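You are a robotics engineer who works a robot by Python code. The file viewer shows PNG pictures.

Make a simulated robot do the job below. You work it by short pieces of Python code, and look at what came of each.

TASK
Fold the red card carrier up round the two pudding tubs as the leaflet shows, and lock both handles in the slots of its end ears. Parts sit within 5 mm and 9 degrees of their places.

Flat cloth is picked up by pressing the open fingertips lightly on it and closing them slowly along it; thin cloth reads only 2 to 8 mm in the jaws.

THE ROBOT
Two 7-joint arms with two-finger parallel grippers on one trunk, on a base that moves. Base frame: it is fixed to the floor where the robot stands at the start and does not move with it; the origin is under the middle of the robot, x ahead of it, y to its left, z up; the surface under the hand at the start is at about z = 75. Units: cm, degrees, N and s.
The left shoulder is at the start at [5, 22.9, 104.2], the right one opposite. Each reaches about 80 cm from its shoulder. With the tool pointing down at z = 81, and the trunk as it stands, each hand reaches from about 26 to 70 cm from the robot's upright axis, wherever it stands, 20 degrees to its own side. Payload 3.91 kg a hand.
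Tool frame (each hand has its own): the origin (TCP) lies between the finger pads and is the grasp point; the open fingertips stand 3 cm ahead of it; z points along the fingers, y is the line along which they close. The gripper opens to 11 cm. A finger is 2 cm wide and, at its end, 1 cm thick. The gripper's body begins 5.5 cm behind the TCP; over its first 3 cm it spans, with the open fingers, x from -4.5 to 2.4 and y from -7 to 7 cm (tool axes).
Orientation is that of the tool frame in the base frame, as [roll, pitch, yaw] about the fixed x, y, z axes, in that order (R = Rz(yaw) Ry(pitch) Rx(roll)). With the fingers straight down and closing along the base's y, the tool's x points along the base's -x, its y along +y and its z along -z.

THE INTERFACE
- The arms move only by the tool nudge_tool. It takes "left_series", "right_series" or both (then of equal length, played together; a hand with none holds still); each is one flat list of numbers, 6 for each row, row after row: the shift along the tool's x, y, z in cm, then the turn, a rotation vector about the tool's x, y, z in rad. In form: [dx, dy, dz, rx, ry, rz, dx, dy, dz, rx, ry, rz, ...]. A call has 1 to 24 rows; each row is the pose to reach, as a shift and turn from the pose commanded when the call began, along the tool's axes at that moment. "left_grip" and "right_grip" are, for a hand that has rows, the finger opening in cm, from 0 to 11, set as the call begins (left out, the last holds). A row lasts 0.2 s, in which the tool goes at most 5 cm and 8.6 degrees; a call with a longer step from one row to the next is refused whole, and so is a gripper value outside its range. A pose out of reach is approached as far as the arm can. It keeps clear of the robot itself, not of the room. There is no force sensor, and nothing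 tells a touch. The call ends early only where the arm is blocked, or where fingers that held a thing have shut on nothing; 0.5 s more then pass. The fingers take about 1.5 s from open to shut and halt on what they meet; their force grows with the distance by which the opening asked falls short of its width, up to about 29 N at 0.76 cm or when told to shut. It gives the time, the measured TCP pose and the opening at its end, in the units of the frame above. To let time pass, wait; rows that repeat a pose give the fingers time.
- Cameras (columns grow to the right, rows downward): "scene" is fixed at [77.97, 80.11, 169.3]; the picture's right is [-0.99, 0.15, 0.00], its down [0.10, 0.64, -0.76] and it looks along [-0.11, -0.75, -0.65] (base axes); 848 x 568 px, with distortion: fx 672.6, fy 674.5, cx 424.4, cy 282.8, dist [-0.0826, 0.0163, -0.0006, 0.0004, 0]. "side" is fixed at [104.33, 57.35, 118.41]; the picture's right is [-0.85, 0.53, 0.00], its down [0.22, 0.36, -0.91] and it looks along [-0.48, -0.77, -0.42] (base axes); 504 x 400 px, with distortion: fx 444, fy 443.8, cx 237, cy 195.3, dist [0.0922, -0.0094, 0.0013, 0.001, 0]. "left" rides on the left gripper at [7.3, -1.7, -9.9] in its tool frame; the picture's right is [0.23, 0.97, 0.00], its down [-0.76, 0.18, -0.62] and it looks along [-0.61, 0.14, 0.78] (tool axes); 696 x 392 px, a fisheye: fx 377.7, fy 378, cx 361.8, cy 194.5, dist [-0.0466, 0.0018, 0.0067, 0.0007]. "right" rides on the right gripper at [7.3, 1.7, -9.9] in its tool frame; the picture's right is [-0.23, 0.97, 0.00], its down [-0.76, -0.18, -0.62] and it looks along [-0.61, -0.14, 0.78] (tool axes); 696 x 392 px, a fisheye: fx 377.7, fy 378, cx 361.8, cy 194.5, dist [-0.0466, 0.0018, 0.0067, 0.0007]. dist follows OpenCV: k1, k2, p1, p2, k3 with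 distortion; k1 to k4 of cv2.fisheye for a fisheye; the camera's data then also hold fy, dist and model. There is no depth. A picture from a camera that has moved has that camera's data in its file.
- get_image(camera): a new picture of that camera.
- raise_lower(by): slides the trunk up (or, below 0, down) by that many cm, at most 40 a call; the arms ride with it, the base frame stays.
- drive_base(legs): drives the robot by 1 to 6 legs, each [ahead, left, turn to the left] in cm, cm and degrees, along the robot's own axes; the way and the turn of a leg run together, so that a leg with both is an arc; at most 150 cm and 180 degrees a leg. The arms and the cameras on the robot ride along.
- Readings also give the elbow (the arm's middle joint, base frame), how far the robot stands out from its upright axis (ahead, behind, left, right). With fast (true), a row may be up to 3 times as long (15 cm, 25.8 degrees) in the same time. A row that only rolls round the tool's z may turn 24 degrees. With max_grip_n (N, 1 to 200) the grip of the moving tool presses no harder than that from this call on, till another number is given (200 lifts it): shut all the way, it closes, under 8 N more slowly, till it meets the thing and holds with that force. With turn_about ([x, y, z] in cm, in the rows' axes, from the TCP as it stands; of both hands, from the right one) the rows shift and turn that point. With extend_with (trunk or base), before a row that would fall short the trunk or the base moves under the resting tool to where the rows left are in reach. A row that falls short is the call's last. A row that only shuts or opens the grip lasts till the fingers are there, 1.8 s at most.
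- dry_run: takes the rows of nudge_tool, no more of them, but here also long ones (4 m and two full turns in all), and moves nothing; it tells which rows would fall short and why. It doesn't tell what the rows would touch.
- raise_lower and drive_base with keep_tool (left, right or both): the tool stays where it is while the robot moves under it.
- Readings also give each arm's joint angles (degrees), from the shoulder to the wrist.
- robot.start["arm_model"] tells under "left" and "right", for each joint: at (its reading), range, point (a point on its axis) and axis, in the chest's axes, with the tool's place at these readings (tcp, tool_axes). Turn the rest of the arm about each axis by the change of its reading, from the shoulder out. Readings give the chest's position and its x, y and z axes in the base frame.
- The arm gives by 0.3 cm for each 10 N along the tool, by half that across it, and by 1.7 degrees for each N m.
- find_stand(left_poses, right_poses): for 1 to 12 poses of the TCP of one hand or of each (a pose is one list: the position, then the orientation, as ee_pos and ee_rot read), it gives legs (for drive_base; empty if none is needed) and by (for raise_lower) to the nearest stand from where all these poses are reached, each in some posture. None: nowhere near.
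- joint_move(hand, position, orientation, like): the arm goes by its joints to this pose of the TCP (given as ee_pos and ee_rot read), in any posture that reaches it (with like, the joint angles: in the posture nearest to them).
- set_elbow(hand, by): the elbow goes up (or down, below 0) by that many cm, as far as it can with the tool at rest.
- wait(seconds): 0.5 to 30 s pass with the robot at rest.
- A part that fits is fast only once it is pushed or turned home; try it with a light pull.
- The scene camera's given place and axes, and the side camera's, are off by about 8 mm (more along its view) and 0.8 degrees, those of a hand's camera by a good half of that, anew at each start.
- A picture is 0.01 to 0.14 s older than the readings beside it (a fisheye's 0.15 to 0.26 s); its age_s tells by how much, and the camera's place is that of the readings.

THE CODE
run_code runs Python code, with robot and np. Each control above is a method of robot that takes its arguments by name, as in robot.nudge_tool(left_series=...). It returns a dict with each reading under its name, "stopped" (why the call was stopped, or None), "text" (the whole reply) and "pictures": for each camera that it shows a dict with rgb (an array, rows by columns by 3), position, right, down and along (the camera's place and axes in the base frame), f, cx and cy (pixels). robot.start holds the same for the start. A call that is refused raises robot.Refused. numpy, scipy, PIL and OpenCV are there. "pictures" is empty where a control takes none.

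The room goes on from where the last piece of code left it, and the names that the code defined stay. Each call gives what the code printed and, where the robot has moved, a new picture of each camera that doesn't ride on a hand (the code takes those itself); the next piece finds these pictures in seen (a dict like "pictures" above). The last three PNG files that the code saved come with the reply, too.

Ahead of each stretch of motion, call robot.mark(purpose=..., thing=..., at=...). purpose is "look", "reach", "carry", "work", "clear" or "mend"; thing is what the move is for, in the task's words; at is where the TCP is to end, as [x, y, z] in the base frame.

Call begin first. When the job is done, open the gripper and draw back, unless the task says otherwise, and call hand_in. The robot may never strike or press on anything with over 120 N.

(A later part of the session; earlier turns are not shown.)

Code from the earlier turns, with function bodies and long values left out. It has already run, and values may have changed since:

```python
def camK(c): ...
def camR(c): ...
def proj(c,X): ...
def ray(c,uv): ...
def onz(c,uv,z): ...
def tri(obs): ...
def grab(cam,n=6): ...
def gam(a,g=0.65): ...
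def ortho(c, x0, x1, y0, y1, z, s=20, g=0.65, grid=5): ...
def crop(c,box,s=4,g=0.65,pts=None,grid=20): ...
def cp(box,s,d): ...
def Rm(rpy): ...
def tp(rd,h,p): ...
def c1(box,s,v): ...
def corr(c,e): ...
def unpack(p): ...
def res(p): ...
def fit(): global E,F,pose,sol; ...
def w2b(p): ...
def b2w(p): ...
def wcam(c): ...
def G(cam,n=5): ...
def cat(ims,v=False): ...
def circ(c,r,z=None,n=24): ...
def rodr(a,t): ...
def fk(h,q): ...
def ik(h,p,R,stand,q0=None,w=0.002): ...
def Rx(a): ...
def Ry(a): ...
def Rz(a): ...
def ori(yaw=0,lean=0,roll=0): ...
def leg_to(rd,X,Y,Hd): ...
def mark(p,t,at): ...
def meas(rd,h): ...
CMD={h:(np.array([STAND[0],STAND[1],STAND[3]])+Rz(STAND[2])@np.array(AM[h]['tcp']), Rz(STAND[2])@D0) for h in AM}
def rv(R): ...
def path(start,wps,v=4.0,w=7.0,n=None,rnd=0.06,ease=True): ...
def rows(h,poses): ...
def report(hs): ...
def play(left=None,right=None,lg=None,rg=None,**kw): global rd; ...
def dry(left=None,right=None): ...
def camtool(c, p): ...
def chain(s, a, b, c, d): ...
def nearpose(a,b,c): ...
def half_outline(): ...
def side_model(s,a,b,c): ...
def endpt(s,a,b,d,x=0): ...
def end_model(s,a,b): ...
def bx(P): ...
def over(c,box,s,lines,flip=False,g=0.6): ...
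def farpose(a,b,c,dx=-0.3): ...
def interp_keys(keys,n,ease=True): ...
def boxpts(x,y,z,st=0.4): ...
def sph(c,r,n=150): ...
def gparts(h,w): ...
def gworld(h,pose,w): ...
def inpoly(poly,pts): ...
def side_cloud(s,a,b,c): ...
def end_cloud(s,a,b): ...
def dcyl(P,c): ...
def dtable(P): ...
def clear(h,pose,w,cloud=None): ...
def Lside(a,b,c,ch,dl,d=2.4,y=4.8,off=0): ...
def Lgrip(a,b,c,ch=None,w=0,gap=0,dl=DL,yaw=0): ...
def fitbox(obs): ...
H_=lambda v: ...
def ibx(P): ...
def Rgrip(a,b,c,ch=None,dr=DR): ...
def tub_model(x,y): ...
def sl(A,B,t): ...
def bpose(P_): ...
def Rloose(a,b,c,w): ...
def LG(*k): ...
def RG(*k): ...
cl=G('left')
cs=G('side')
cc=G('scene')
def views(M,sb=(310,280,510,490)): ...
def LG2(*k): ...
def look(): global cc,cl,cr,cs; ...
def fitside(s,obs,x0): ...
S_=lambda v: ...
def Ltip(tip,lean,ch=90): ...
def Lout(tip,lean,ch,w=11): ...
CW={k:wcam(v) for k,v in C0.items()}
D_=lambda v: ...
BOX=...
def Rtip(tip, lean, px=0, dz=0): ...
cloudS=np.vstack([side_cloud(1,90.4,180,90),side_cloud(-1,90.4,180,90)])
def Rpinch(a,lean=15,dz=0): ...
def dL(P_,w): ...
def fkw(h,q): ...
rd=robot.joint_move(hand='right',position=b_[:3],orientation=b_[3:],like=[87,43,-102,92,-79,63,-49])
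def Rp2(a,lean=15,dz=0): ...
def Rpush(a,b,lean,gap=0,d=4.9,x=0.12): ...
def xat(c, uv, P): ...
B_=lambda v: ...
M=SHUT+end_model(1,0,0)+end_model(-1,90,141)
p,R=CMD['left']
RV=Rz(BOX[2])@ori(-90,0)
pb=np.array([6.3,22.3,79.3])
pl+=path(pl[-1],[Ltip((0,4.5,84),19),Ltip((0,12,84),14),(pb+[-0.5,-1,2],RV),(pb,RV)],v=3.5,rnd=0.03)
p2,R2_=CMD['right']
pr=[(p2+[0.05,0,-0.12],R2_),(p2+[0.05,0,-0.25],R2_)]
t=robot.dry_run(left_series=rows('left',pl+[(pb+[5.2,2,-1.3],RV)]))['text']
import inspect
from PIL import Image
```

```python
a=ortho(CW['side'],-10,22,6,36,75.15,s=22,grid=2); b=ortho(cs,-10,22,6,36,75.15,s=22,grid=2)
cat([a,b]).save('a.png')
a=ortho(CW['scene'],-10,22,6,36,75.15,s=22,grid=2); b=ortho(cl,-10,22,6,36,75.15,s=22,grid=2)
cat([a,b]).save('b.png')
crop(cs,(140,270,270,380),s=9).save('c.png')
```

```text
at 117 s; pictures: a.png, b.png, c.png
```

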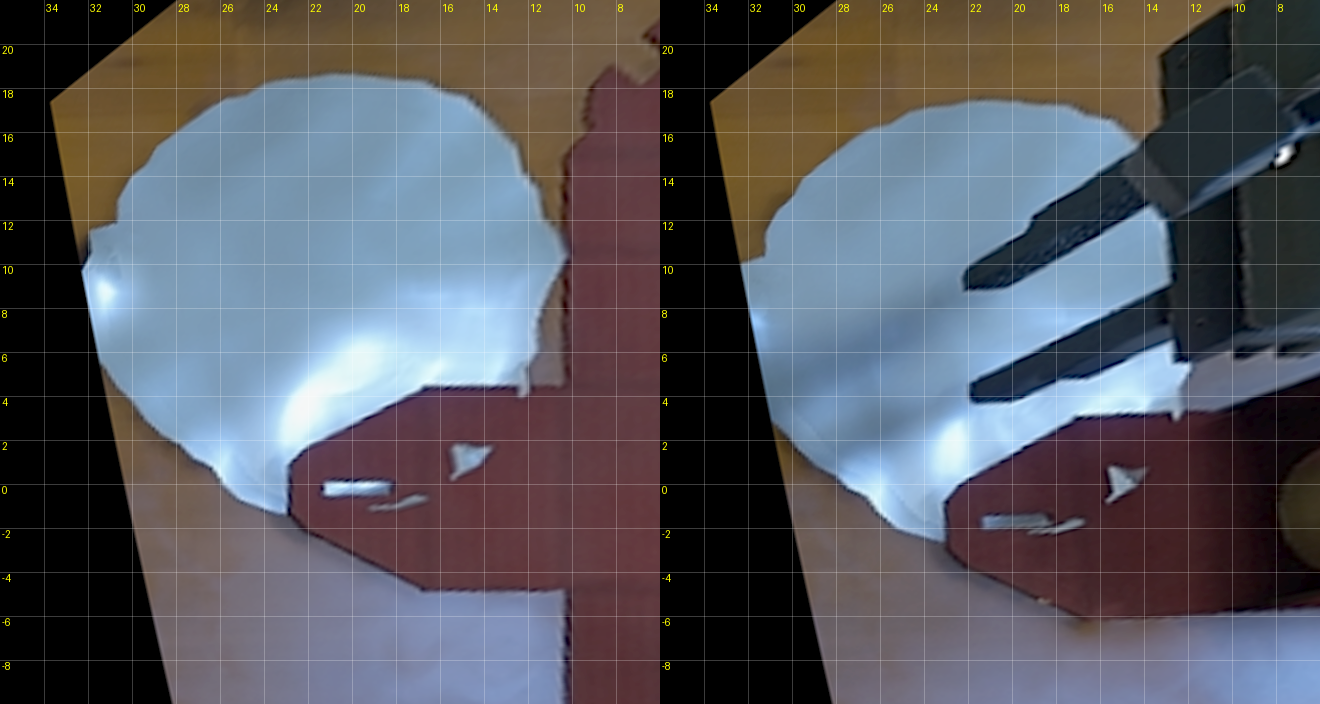

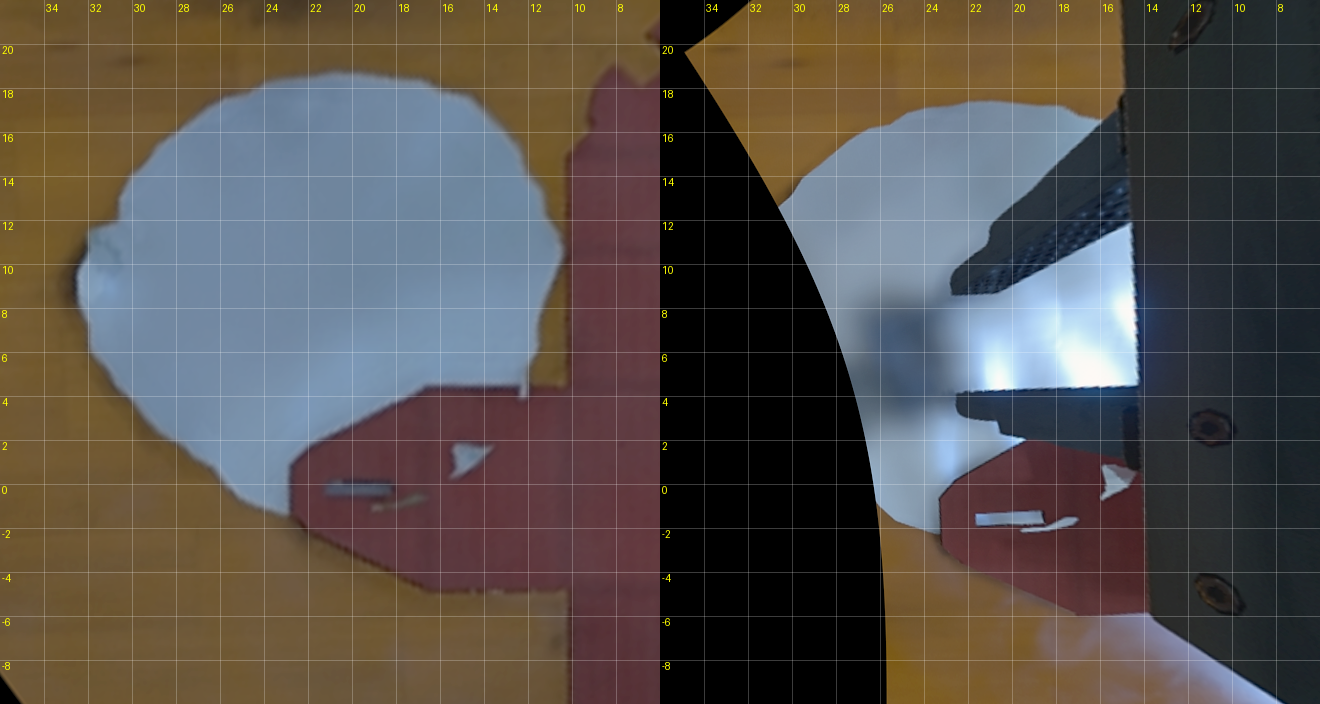

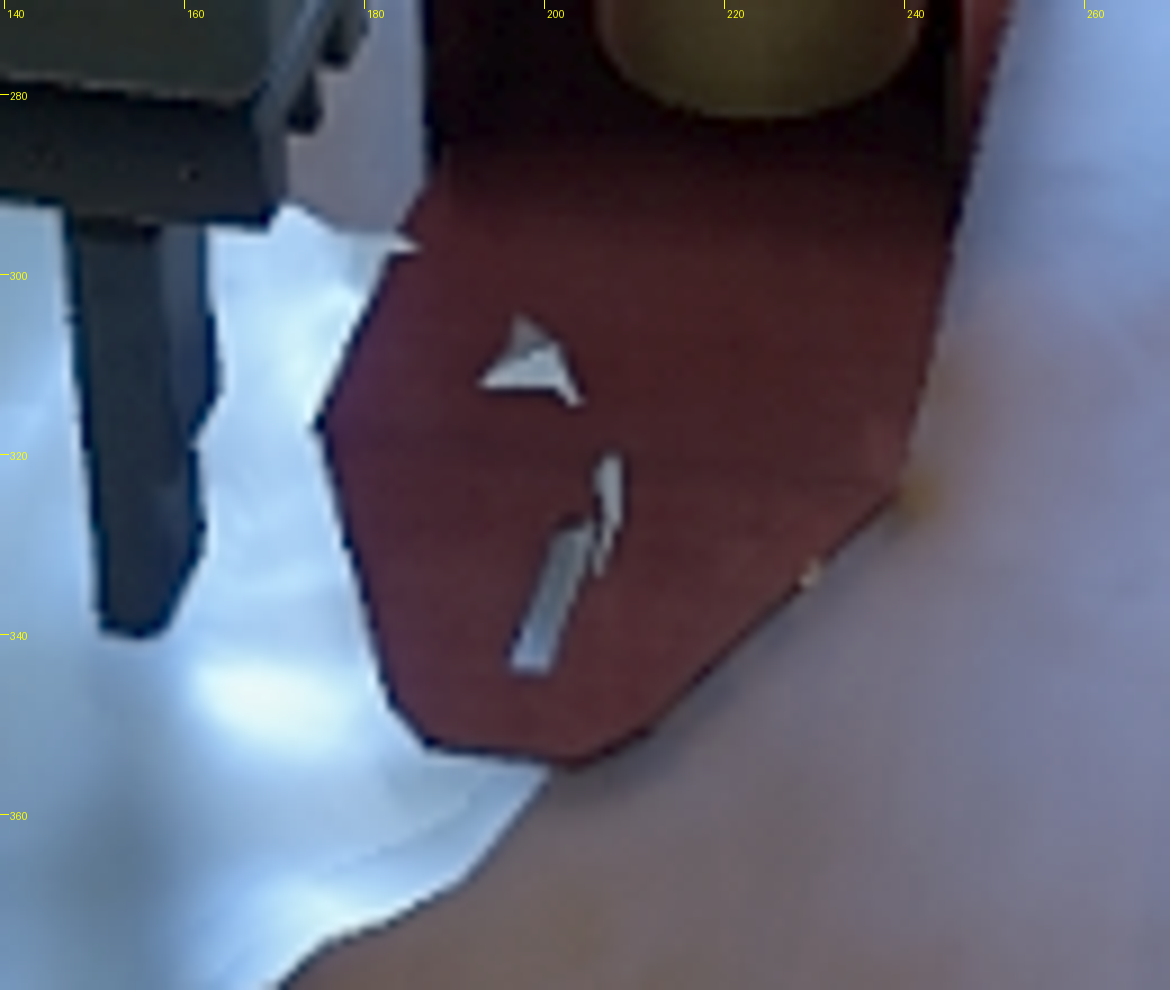

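```python
mark('reach','grey plate that overlaps the carrier\'s end flap',(6.3,22.3,78.1))
play(left=path(CMD['left'],[(np.array([6.3,22.3,78.15]),RV)],n=4))
report(['left','right'])
```

```text
left at [ 6.26 22.29 78.08] err [-0.04 -0.01 -0.07] [-0.2  -0.01  0.01] w 3.95 q [  83.   33. -112.   69.   94.  -64.  -50.]
t 118.0 chest [-48.76  -0.89 114.16] stopped None
left at [ 6.26 22.29 78.08] err [-0.04 -0.01 -0.07] [-0.2  -0.01  0.01] w 3.95 q [  83.   33. -112.   69.   94.  -64.  -50.]
right at [-0.59 -3.41 86.93] err [-0.07  0.07  0.22] [-0.1  -0.08 -0.05] w 0.37 q [ 78.  32. -95.  88. -72.  50. -48.]
t 118.0 chest [-48.76  -0.89 114.16] stopped None
at 118 s; pictures: scene, side
```

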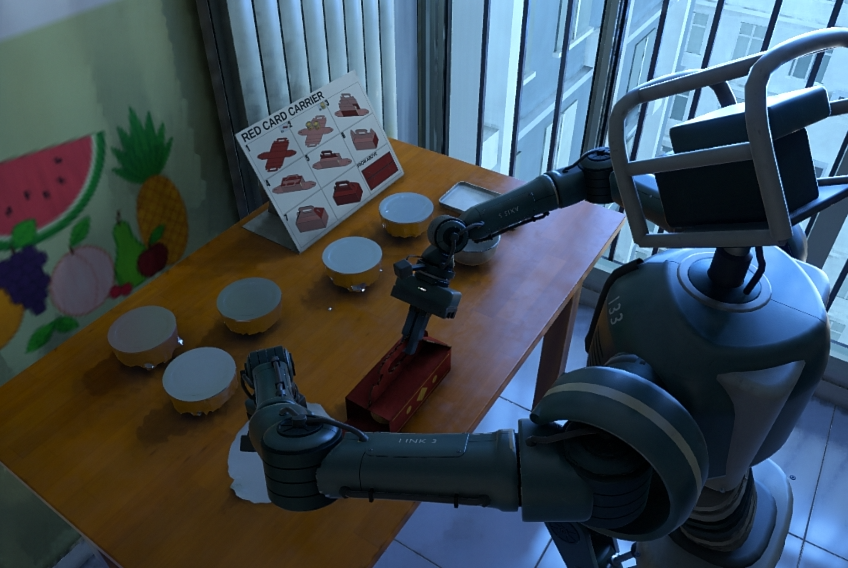

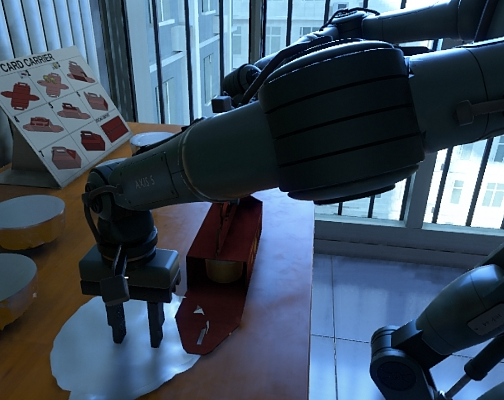

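```python
mark('work','slide the grey plate off the carrier\'s end flap',(11.2,24.2,77.85))
P=path(CMD['left'],[(np.array([6.3,22.3,77.85]),RV)],n=2)
play(left=P)
look()
cs_pre=cs; cl_pre=cl
a=ortho(cs,-10,22,6,36,75.15,s=22,grid=2); b=ortho(cl,-10,22,6,36,75.15,s=22,grid=2)
cat([a,b]).save('a.png')
```

```text
left at [ 6.27 22.3  78.07] err [-0.03 -0.    0.22] [-0.2  -0.01  0.01] w 3.96 q [  83.   33. -112.   69.   94.  -64.  -50.]
t 118.6 chest [-48.78  -0.89 114.17] stopped None
at 119 s; pictures: scene, side, a.png
```

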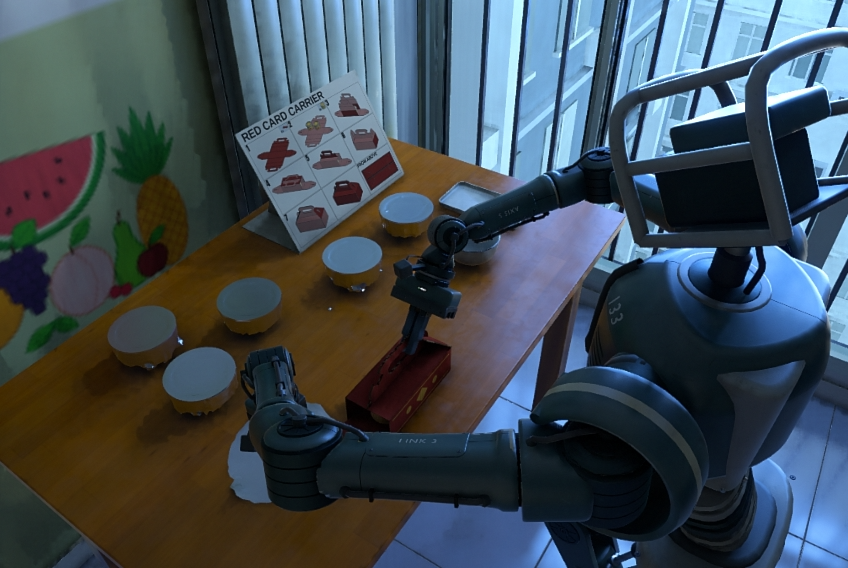

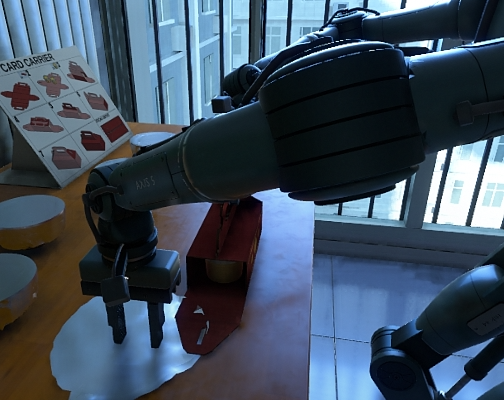

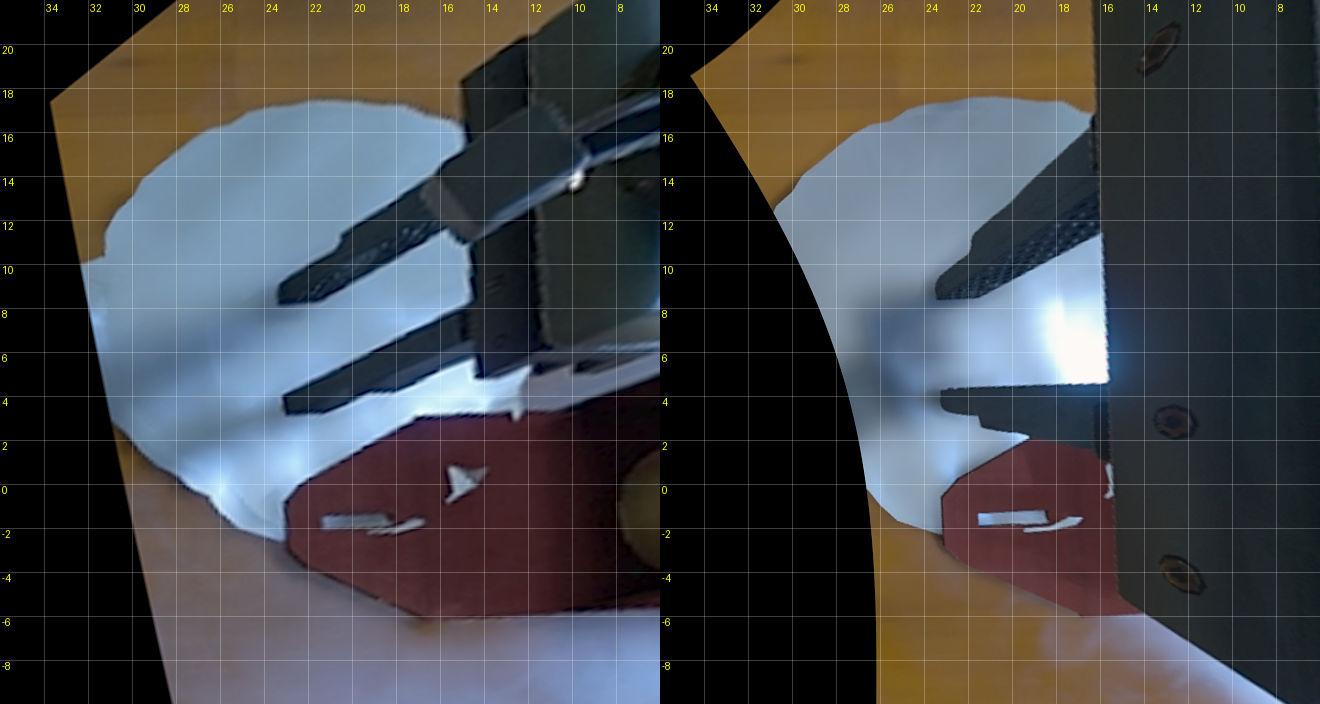

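```python
dv=np.array([4.9,1.9,0]); p0=np.array([6.3,22.3,77.9])
play(left=path(CMD['left'],[(p0+0.4*dv,RV)],n=5))
look()
a=ortho(cs,-10,22,6,36,75.15,s=22,grid=2); b=ortho(cl,-10,22,6,36,75.15,s=22,grid=2)
cat([a,b]).save('a.png')
report(['right'])
```

```text
left at [ 8.22 22.9  78.16] err [-0.04 -0.16  0.26] [-0.3   0.09 -0.09] w 3.93 q [  82.   30. -110.   62.   96.  -65.  -55.]
t 119.9 chest [-48.78  -0.91 114.16] stopped None
right at [-0.33 -3.48 86.97] err [0.19 0.   0.26] [-0.09 -0.16 -0.71] w 0.37 q [ 78.  32. -95.  88. -72.  49. -48.]
t 119.9 chest [-48.78  -0.91 114.16] stopped None
at 120 s; pictures: scene, side, a.png
```

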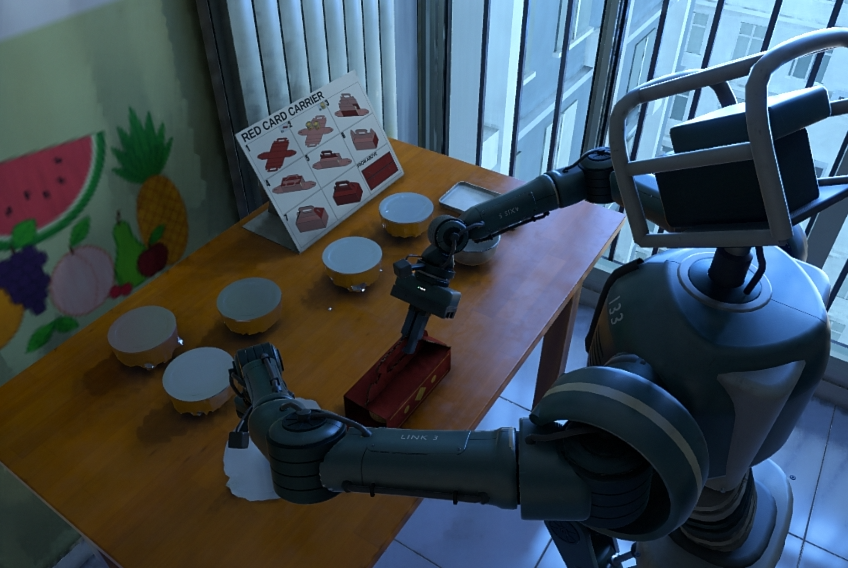

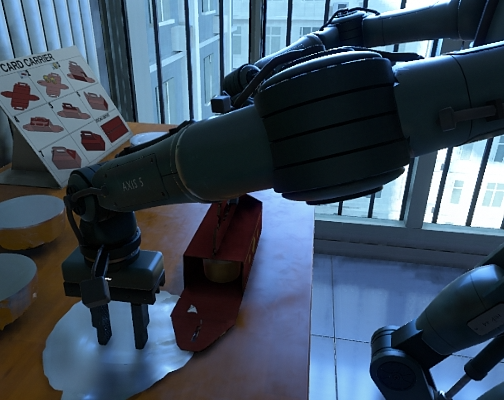

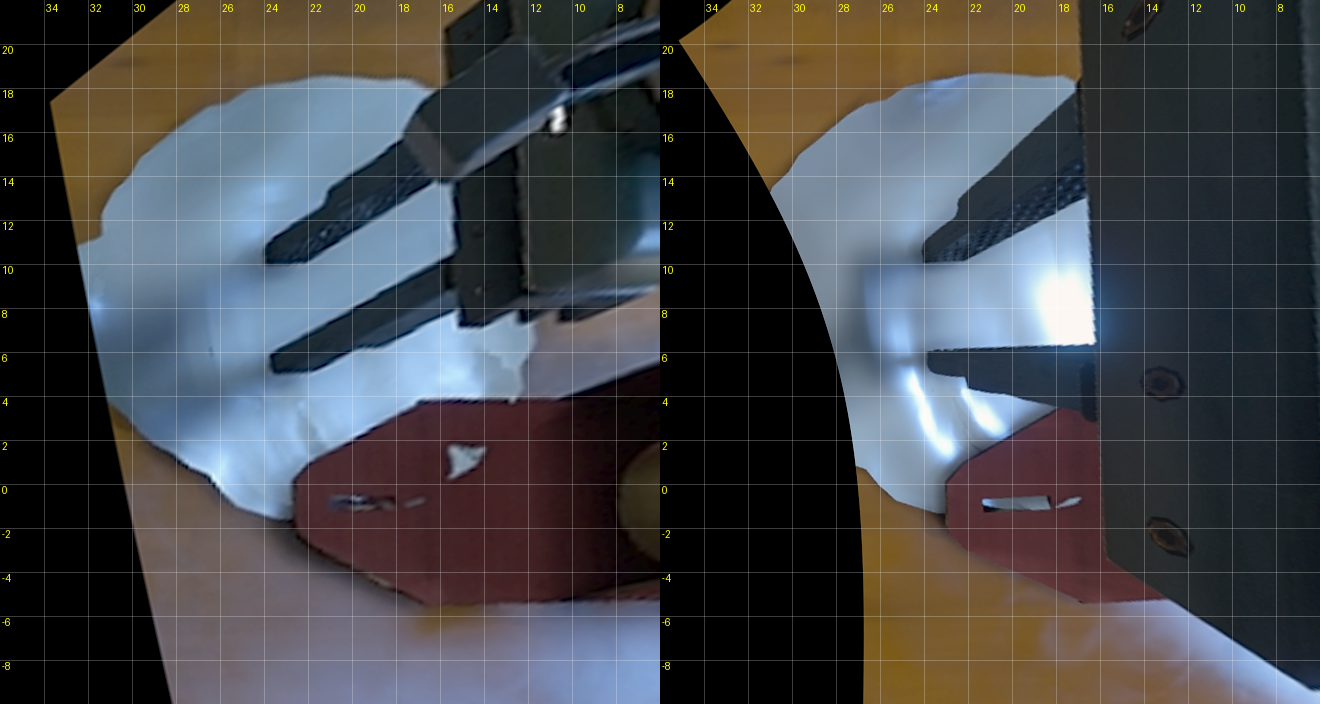

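```python
cat([crop(cs_pre,(90,270,270,390),s=6,grid=0) if False else crop(cs_pre,(90,270,270,390),s=6),crop(cs,(90,270,270,390),s=6)],v=True).save('a.png')
cat([crop(cl_pre,(60,20,400,260),s=3),crop(cl,(60,20,400,260),s=3)],v=True).save('b.png')
cat([crop(CW['side'],(30,270,270,400),s=5),crop(CW['scene'],(210,390,410,520),s=6)],v=True).save('c.png')
```

```text
at 120 s; pictures: a.png, b.png, c.png
```

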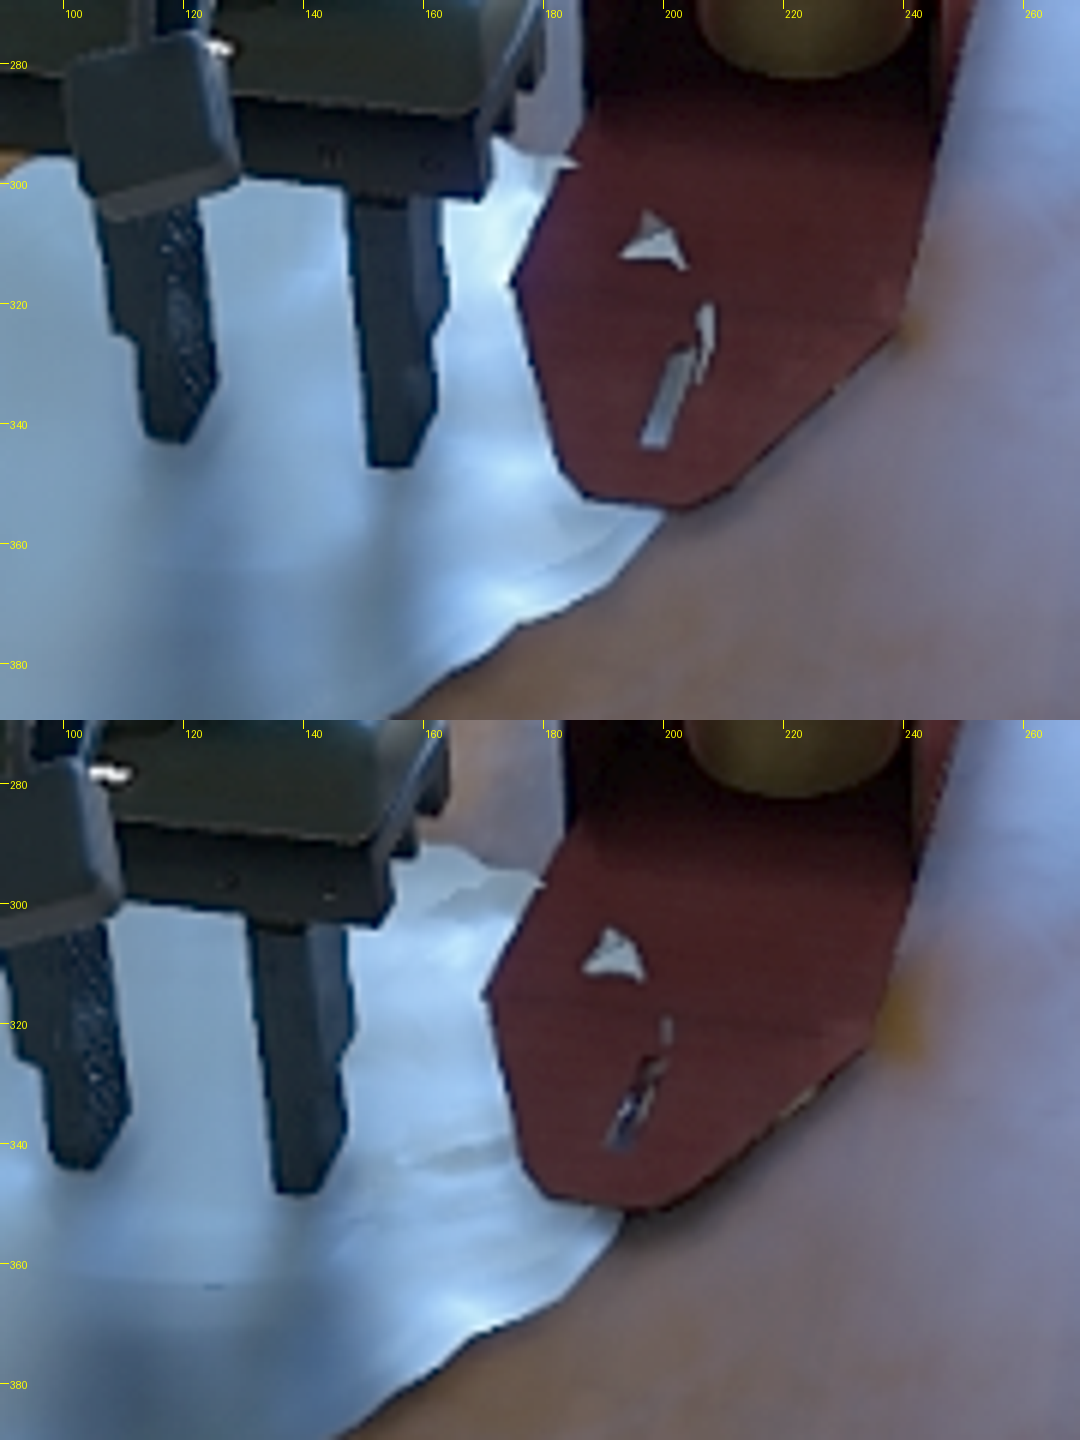

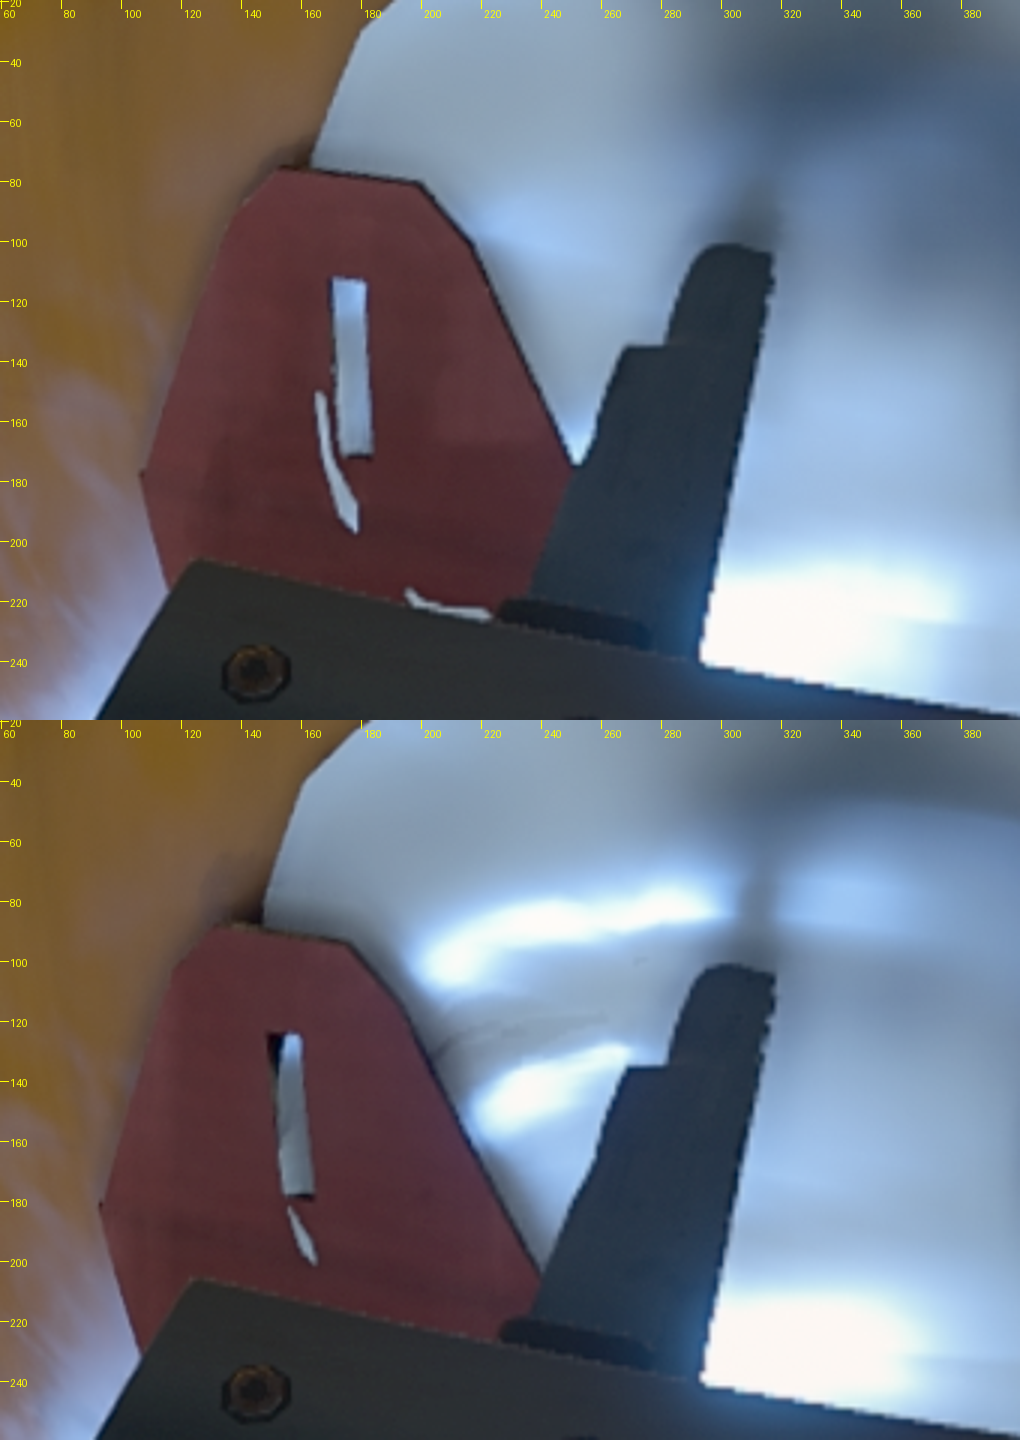

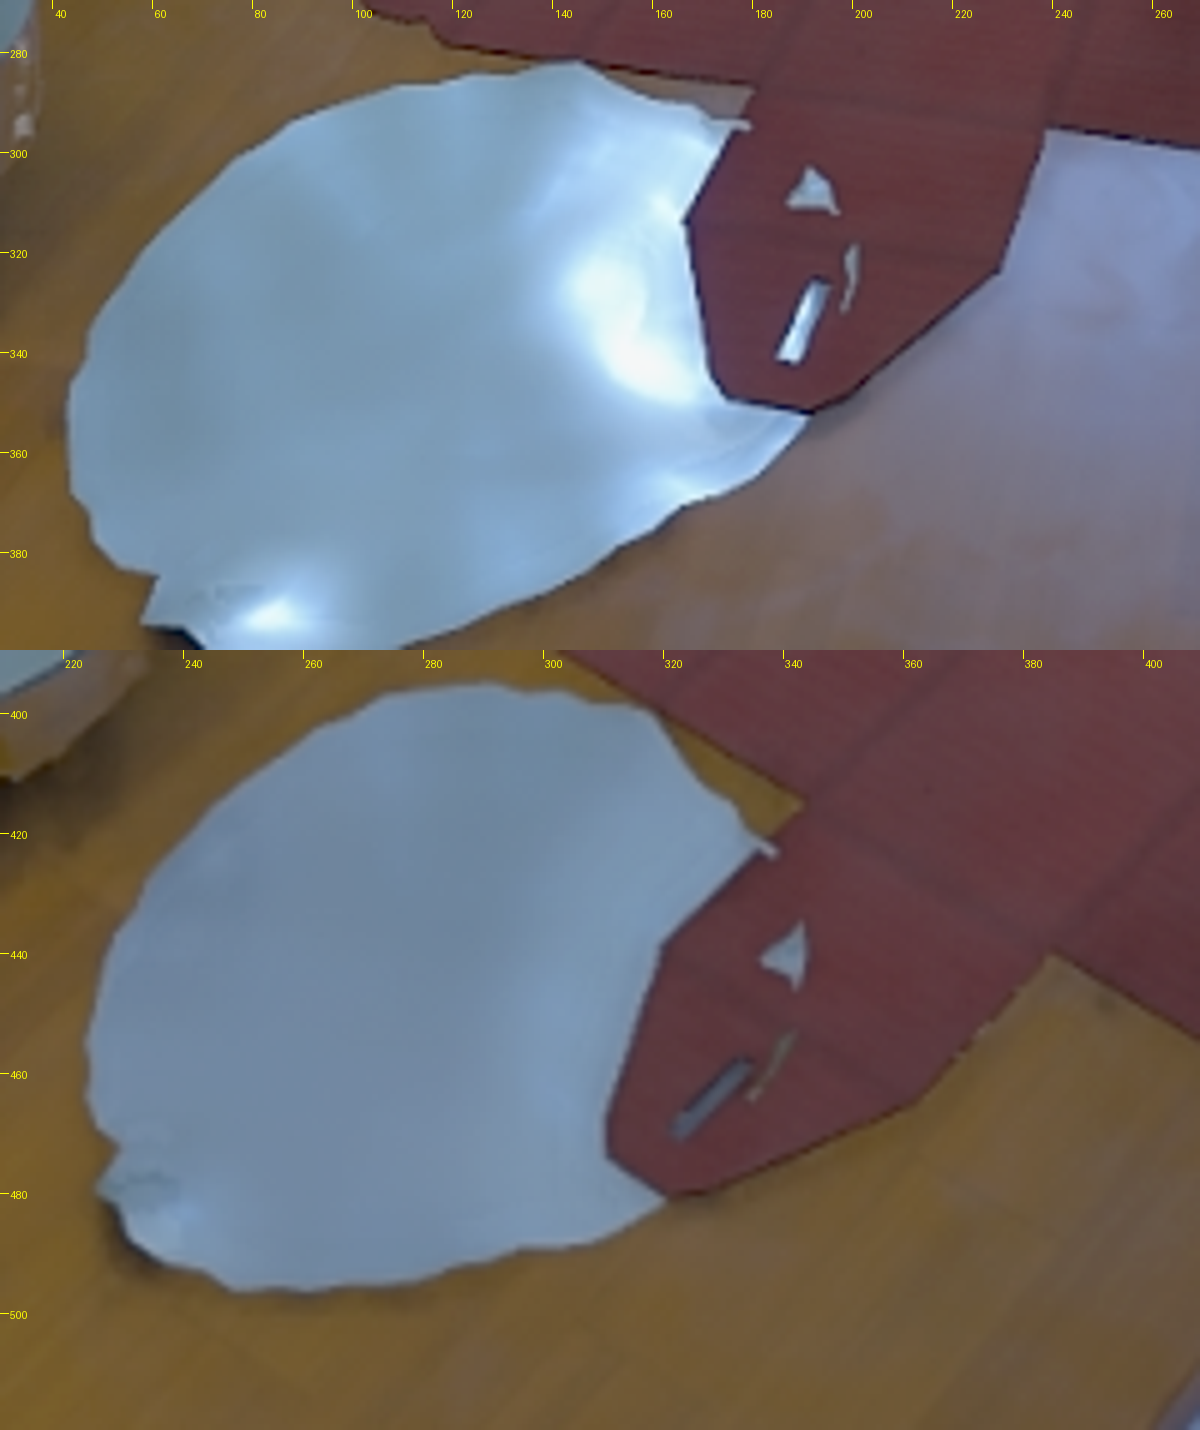

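```python
def avg(cam,n=6):
    cs_=[G(cam) for _ in range(n)]
    c=dict(cs_[0]); c['rgb']=np.mean([x['rgb'].astype(float) for x in cs_],0).round().astype(np.uint8)
    return c
cl2=avg('left'); cs2=avg('side'); cr2=avg('right',2)
Image.fromarray(np.vstack([cl_pre['rgb'],cl2['rgb']])).resize((1253,1411),Image.LANCZOS).save('a.png')
cat([crop(cs_pre,(30,270,270,400),s=5),crop(cs2,(30,270,270,400),s=5)],v=True).save('b.png')
crop(cr2,(0,0,696,392),s=2,grid=50).save('c.png')
print(rd['text'][:1500])
```

```text
clock: 119.9
left_ee_pos: [91.92, 10.3, 78.16]
left_ee_rot: [-179.9, 0.3, 47.9]
left_width: 3.93
left_joint angles: [81.7, 30.3, -110.2, 61.6, 95.8, -65.1, -55.4]
left_elbow: [83.73, 36.57, 109.39]
right_ee_pos: [67.25, -2.36, 86.97]
right_ee_rot: [179.8, -37.9, 47.4]
right_width: 0.37
right_joint angles: [78.0, 32.0, -95.2, 88.5, -72.5, 49.0, -47.6]
right_elbow: [29.92, -15.41, 108.32]
left joints allow a turn about the tool's z of: [110.0, -230.0]
trunk travel left (down, up): [-36.1, 14.2]
robot x, y, heading: [34.98, 33.64, -45.5]
stands out: [62.3, 29.5, 43.9, 44.1]
chest position: [34.73, 33.64, 114.16]
chest axes: [[0.7016, -0.7126, 0.001], [0.7126, 0.7016, 0.0003], [-0.0009, 0.0005, 1.0]]
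at 120 s; pictures: a.png, b.png, c.png
```

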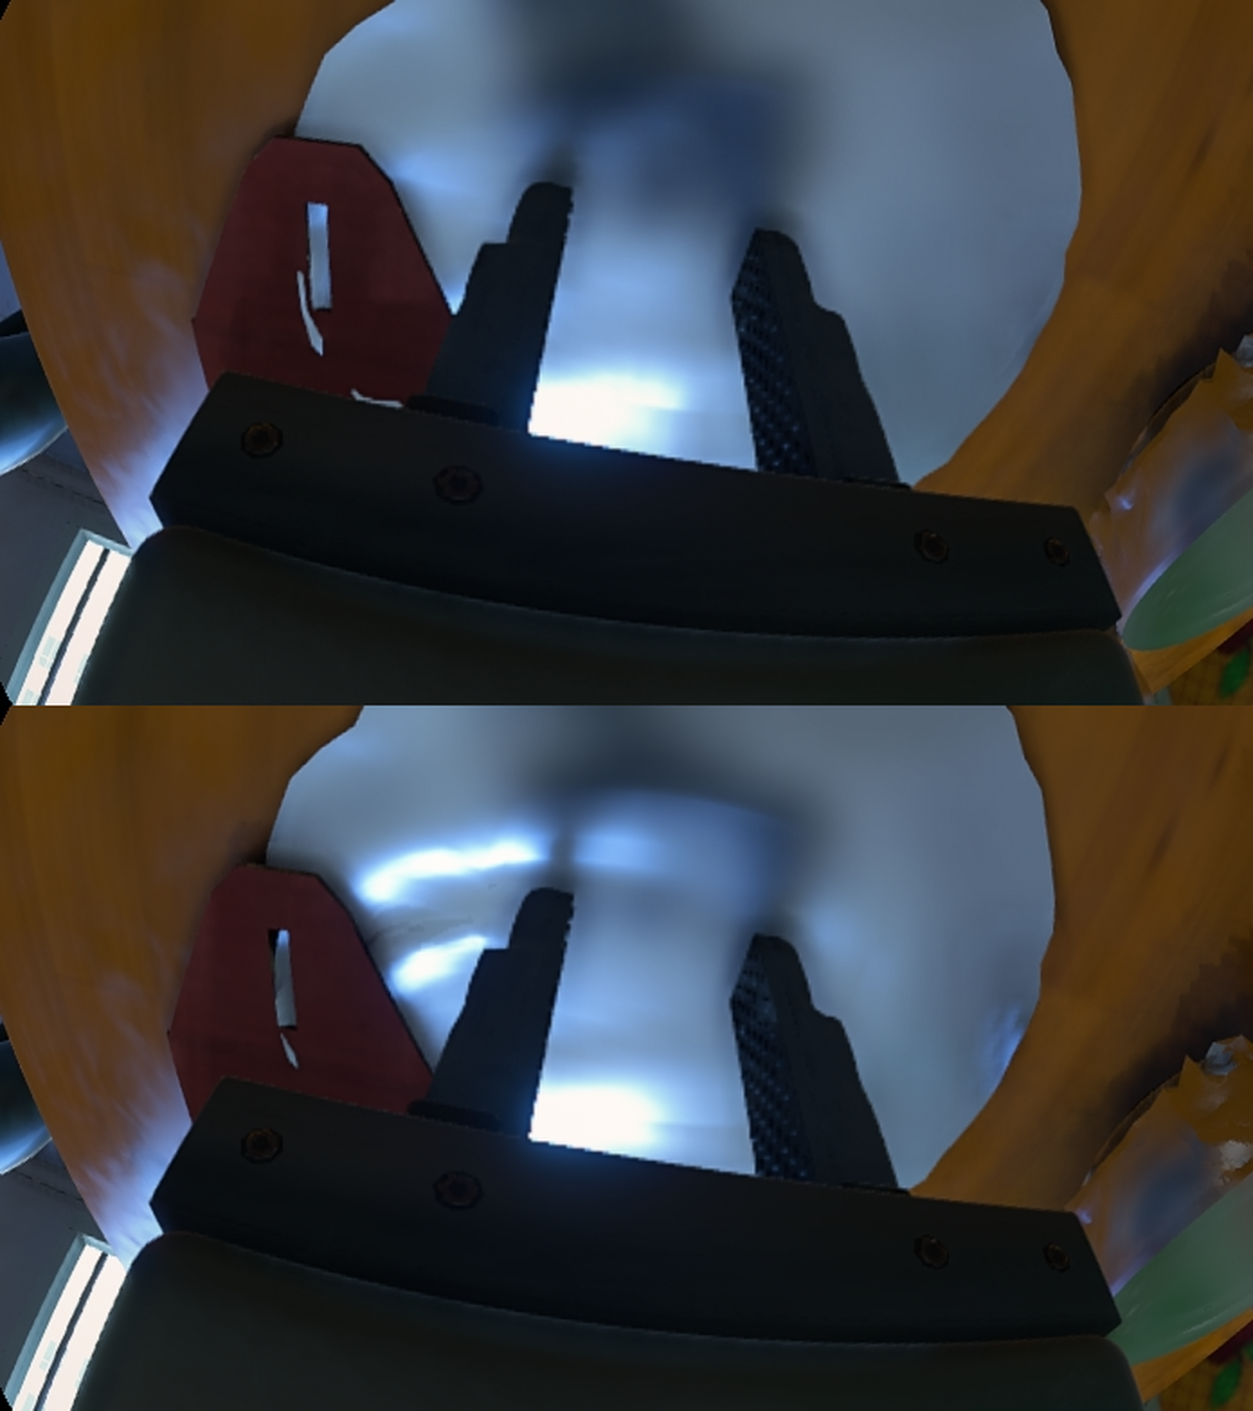

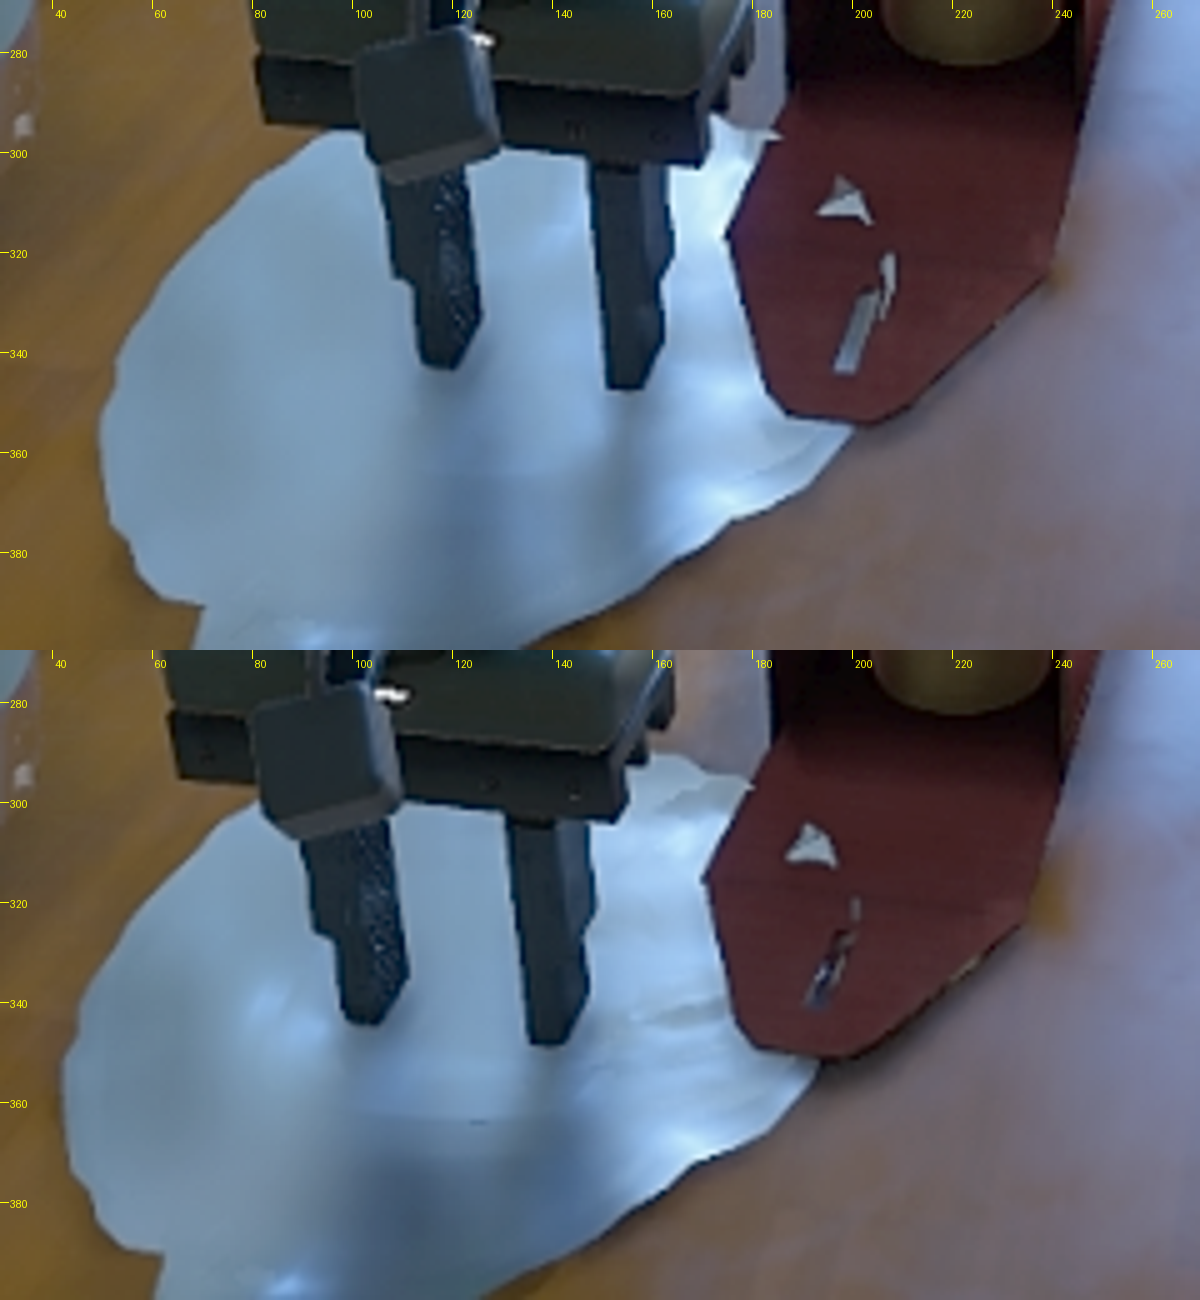

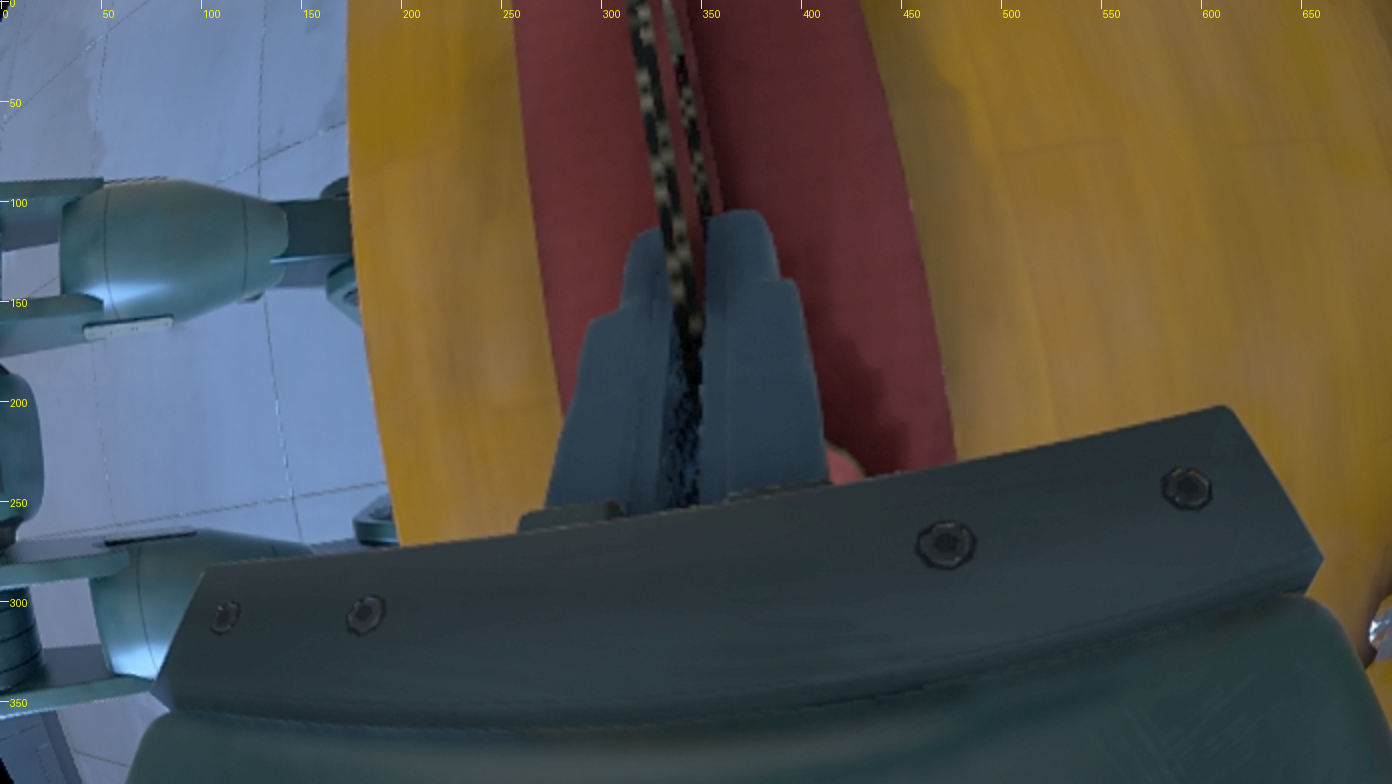

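```python
R_HOLD=(CMD['right'][0].copy(),CMD['right'][1].copy())
print(R_HOLD[0], CMD['left'][0], bx((0,-10.2,75)))
def tiltpose(phi,s=0):
    Rb=Rz(BOX[2]); Rr=Rb@Rx(phi)@Rb.T
    o=np.array(bx((0,-10.2,75)))
    return (o+Rr@(R_HOLD[0]-o)+Rb@np.array([0,s,0]), Rr@R_HOLD[1])
print(Rx(90)@np.array([0,1,0]), tiltpose(3)[0], tiltpose(6,.2)[0])
Lp=(np.array([CMD['left'][0][0],CMD['left'][0][1],77.55]),RV)
Rs=[R_HOLD,R_HOLD]+[tiltpose(f) for f in (0.4,1.1,1.9,2.6,3.0)]
Ls=path(CMD['left'],[Lp],n=2)+[Lp]*5
print(dry(left=Ls,right=Rs))
```

```text
[-0.52 -3.48 86.71] [ 8.26 23.06 77.9 ] [-0.28 -9.83 75.  ]
[0. 0. 1.] [-0.49 -4.1  87.03] [-0.47 -4.54 87.31]
every row is in reach
None
at 120 s; pictures: scene, side
```

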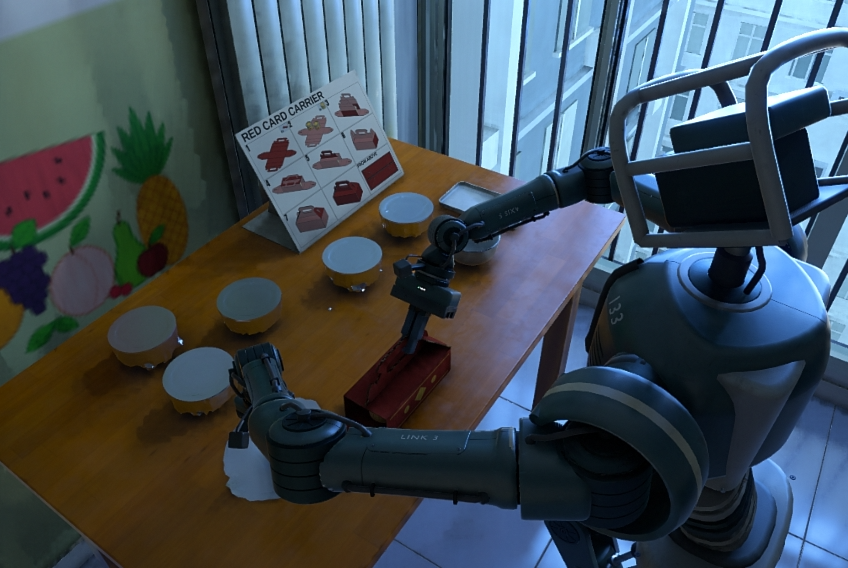

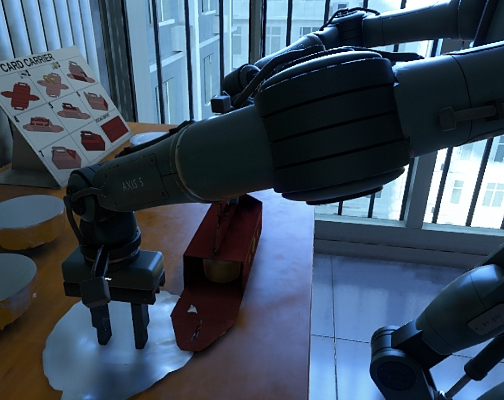

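```python
def tiltpose2(phi,s=0,dz=0.25):
    p,R=tiltpose(phi,s); return (p+[0,0,dz],R)
Rs=[R_HOLD,tiltpose2(0,0,.15)]+[tiltpose2(f) for f in (0.4,1.1,1.9,2.6,3.0)]
mark('mend','free the carrier\'s end flap from the rim of the grey plate',Rs[-1][0])
play(left=Ls,right=Rs)
look()
cat([crop(cs2,(90,190,290,390),s=4),crop(cs,(90,190,290,390),s=4)]).save('a.png')
Image.fromarray(np.vstack([cl2['rgb'],cl['rgb']])).resize((1253,1411),Image.LANCZOS).save('b.png')
crop(cc,(310,300,490,450),s=6).save('c.png')
```

```text
left at [ 8.4  22.74 78.03] err [ 0.14 -0.32  0.48] [-0.2  -0.01  0.01] w 3.93 q [  82.   30. -110.   61.   96.  -65.  -55.]
right at [-0.43 -3.99 87.21] err [ 0.06  0.11 -0.07] [-0.59 -0.33 -0.85] w 0.37 q [ 77.  34. -94.  89. -71.  48. -50.]
t 121.5 chest [-48.79  -0.91 114.16] stopped None
at 122 s; pictures: scene, side, a.png, b.png, c.png
```

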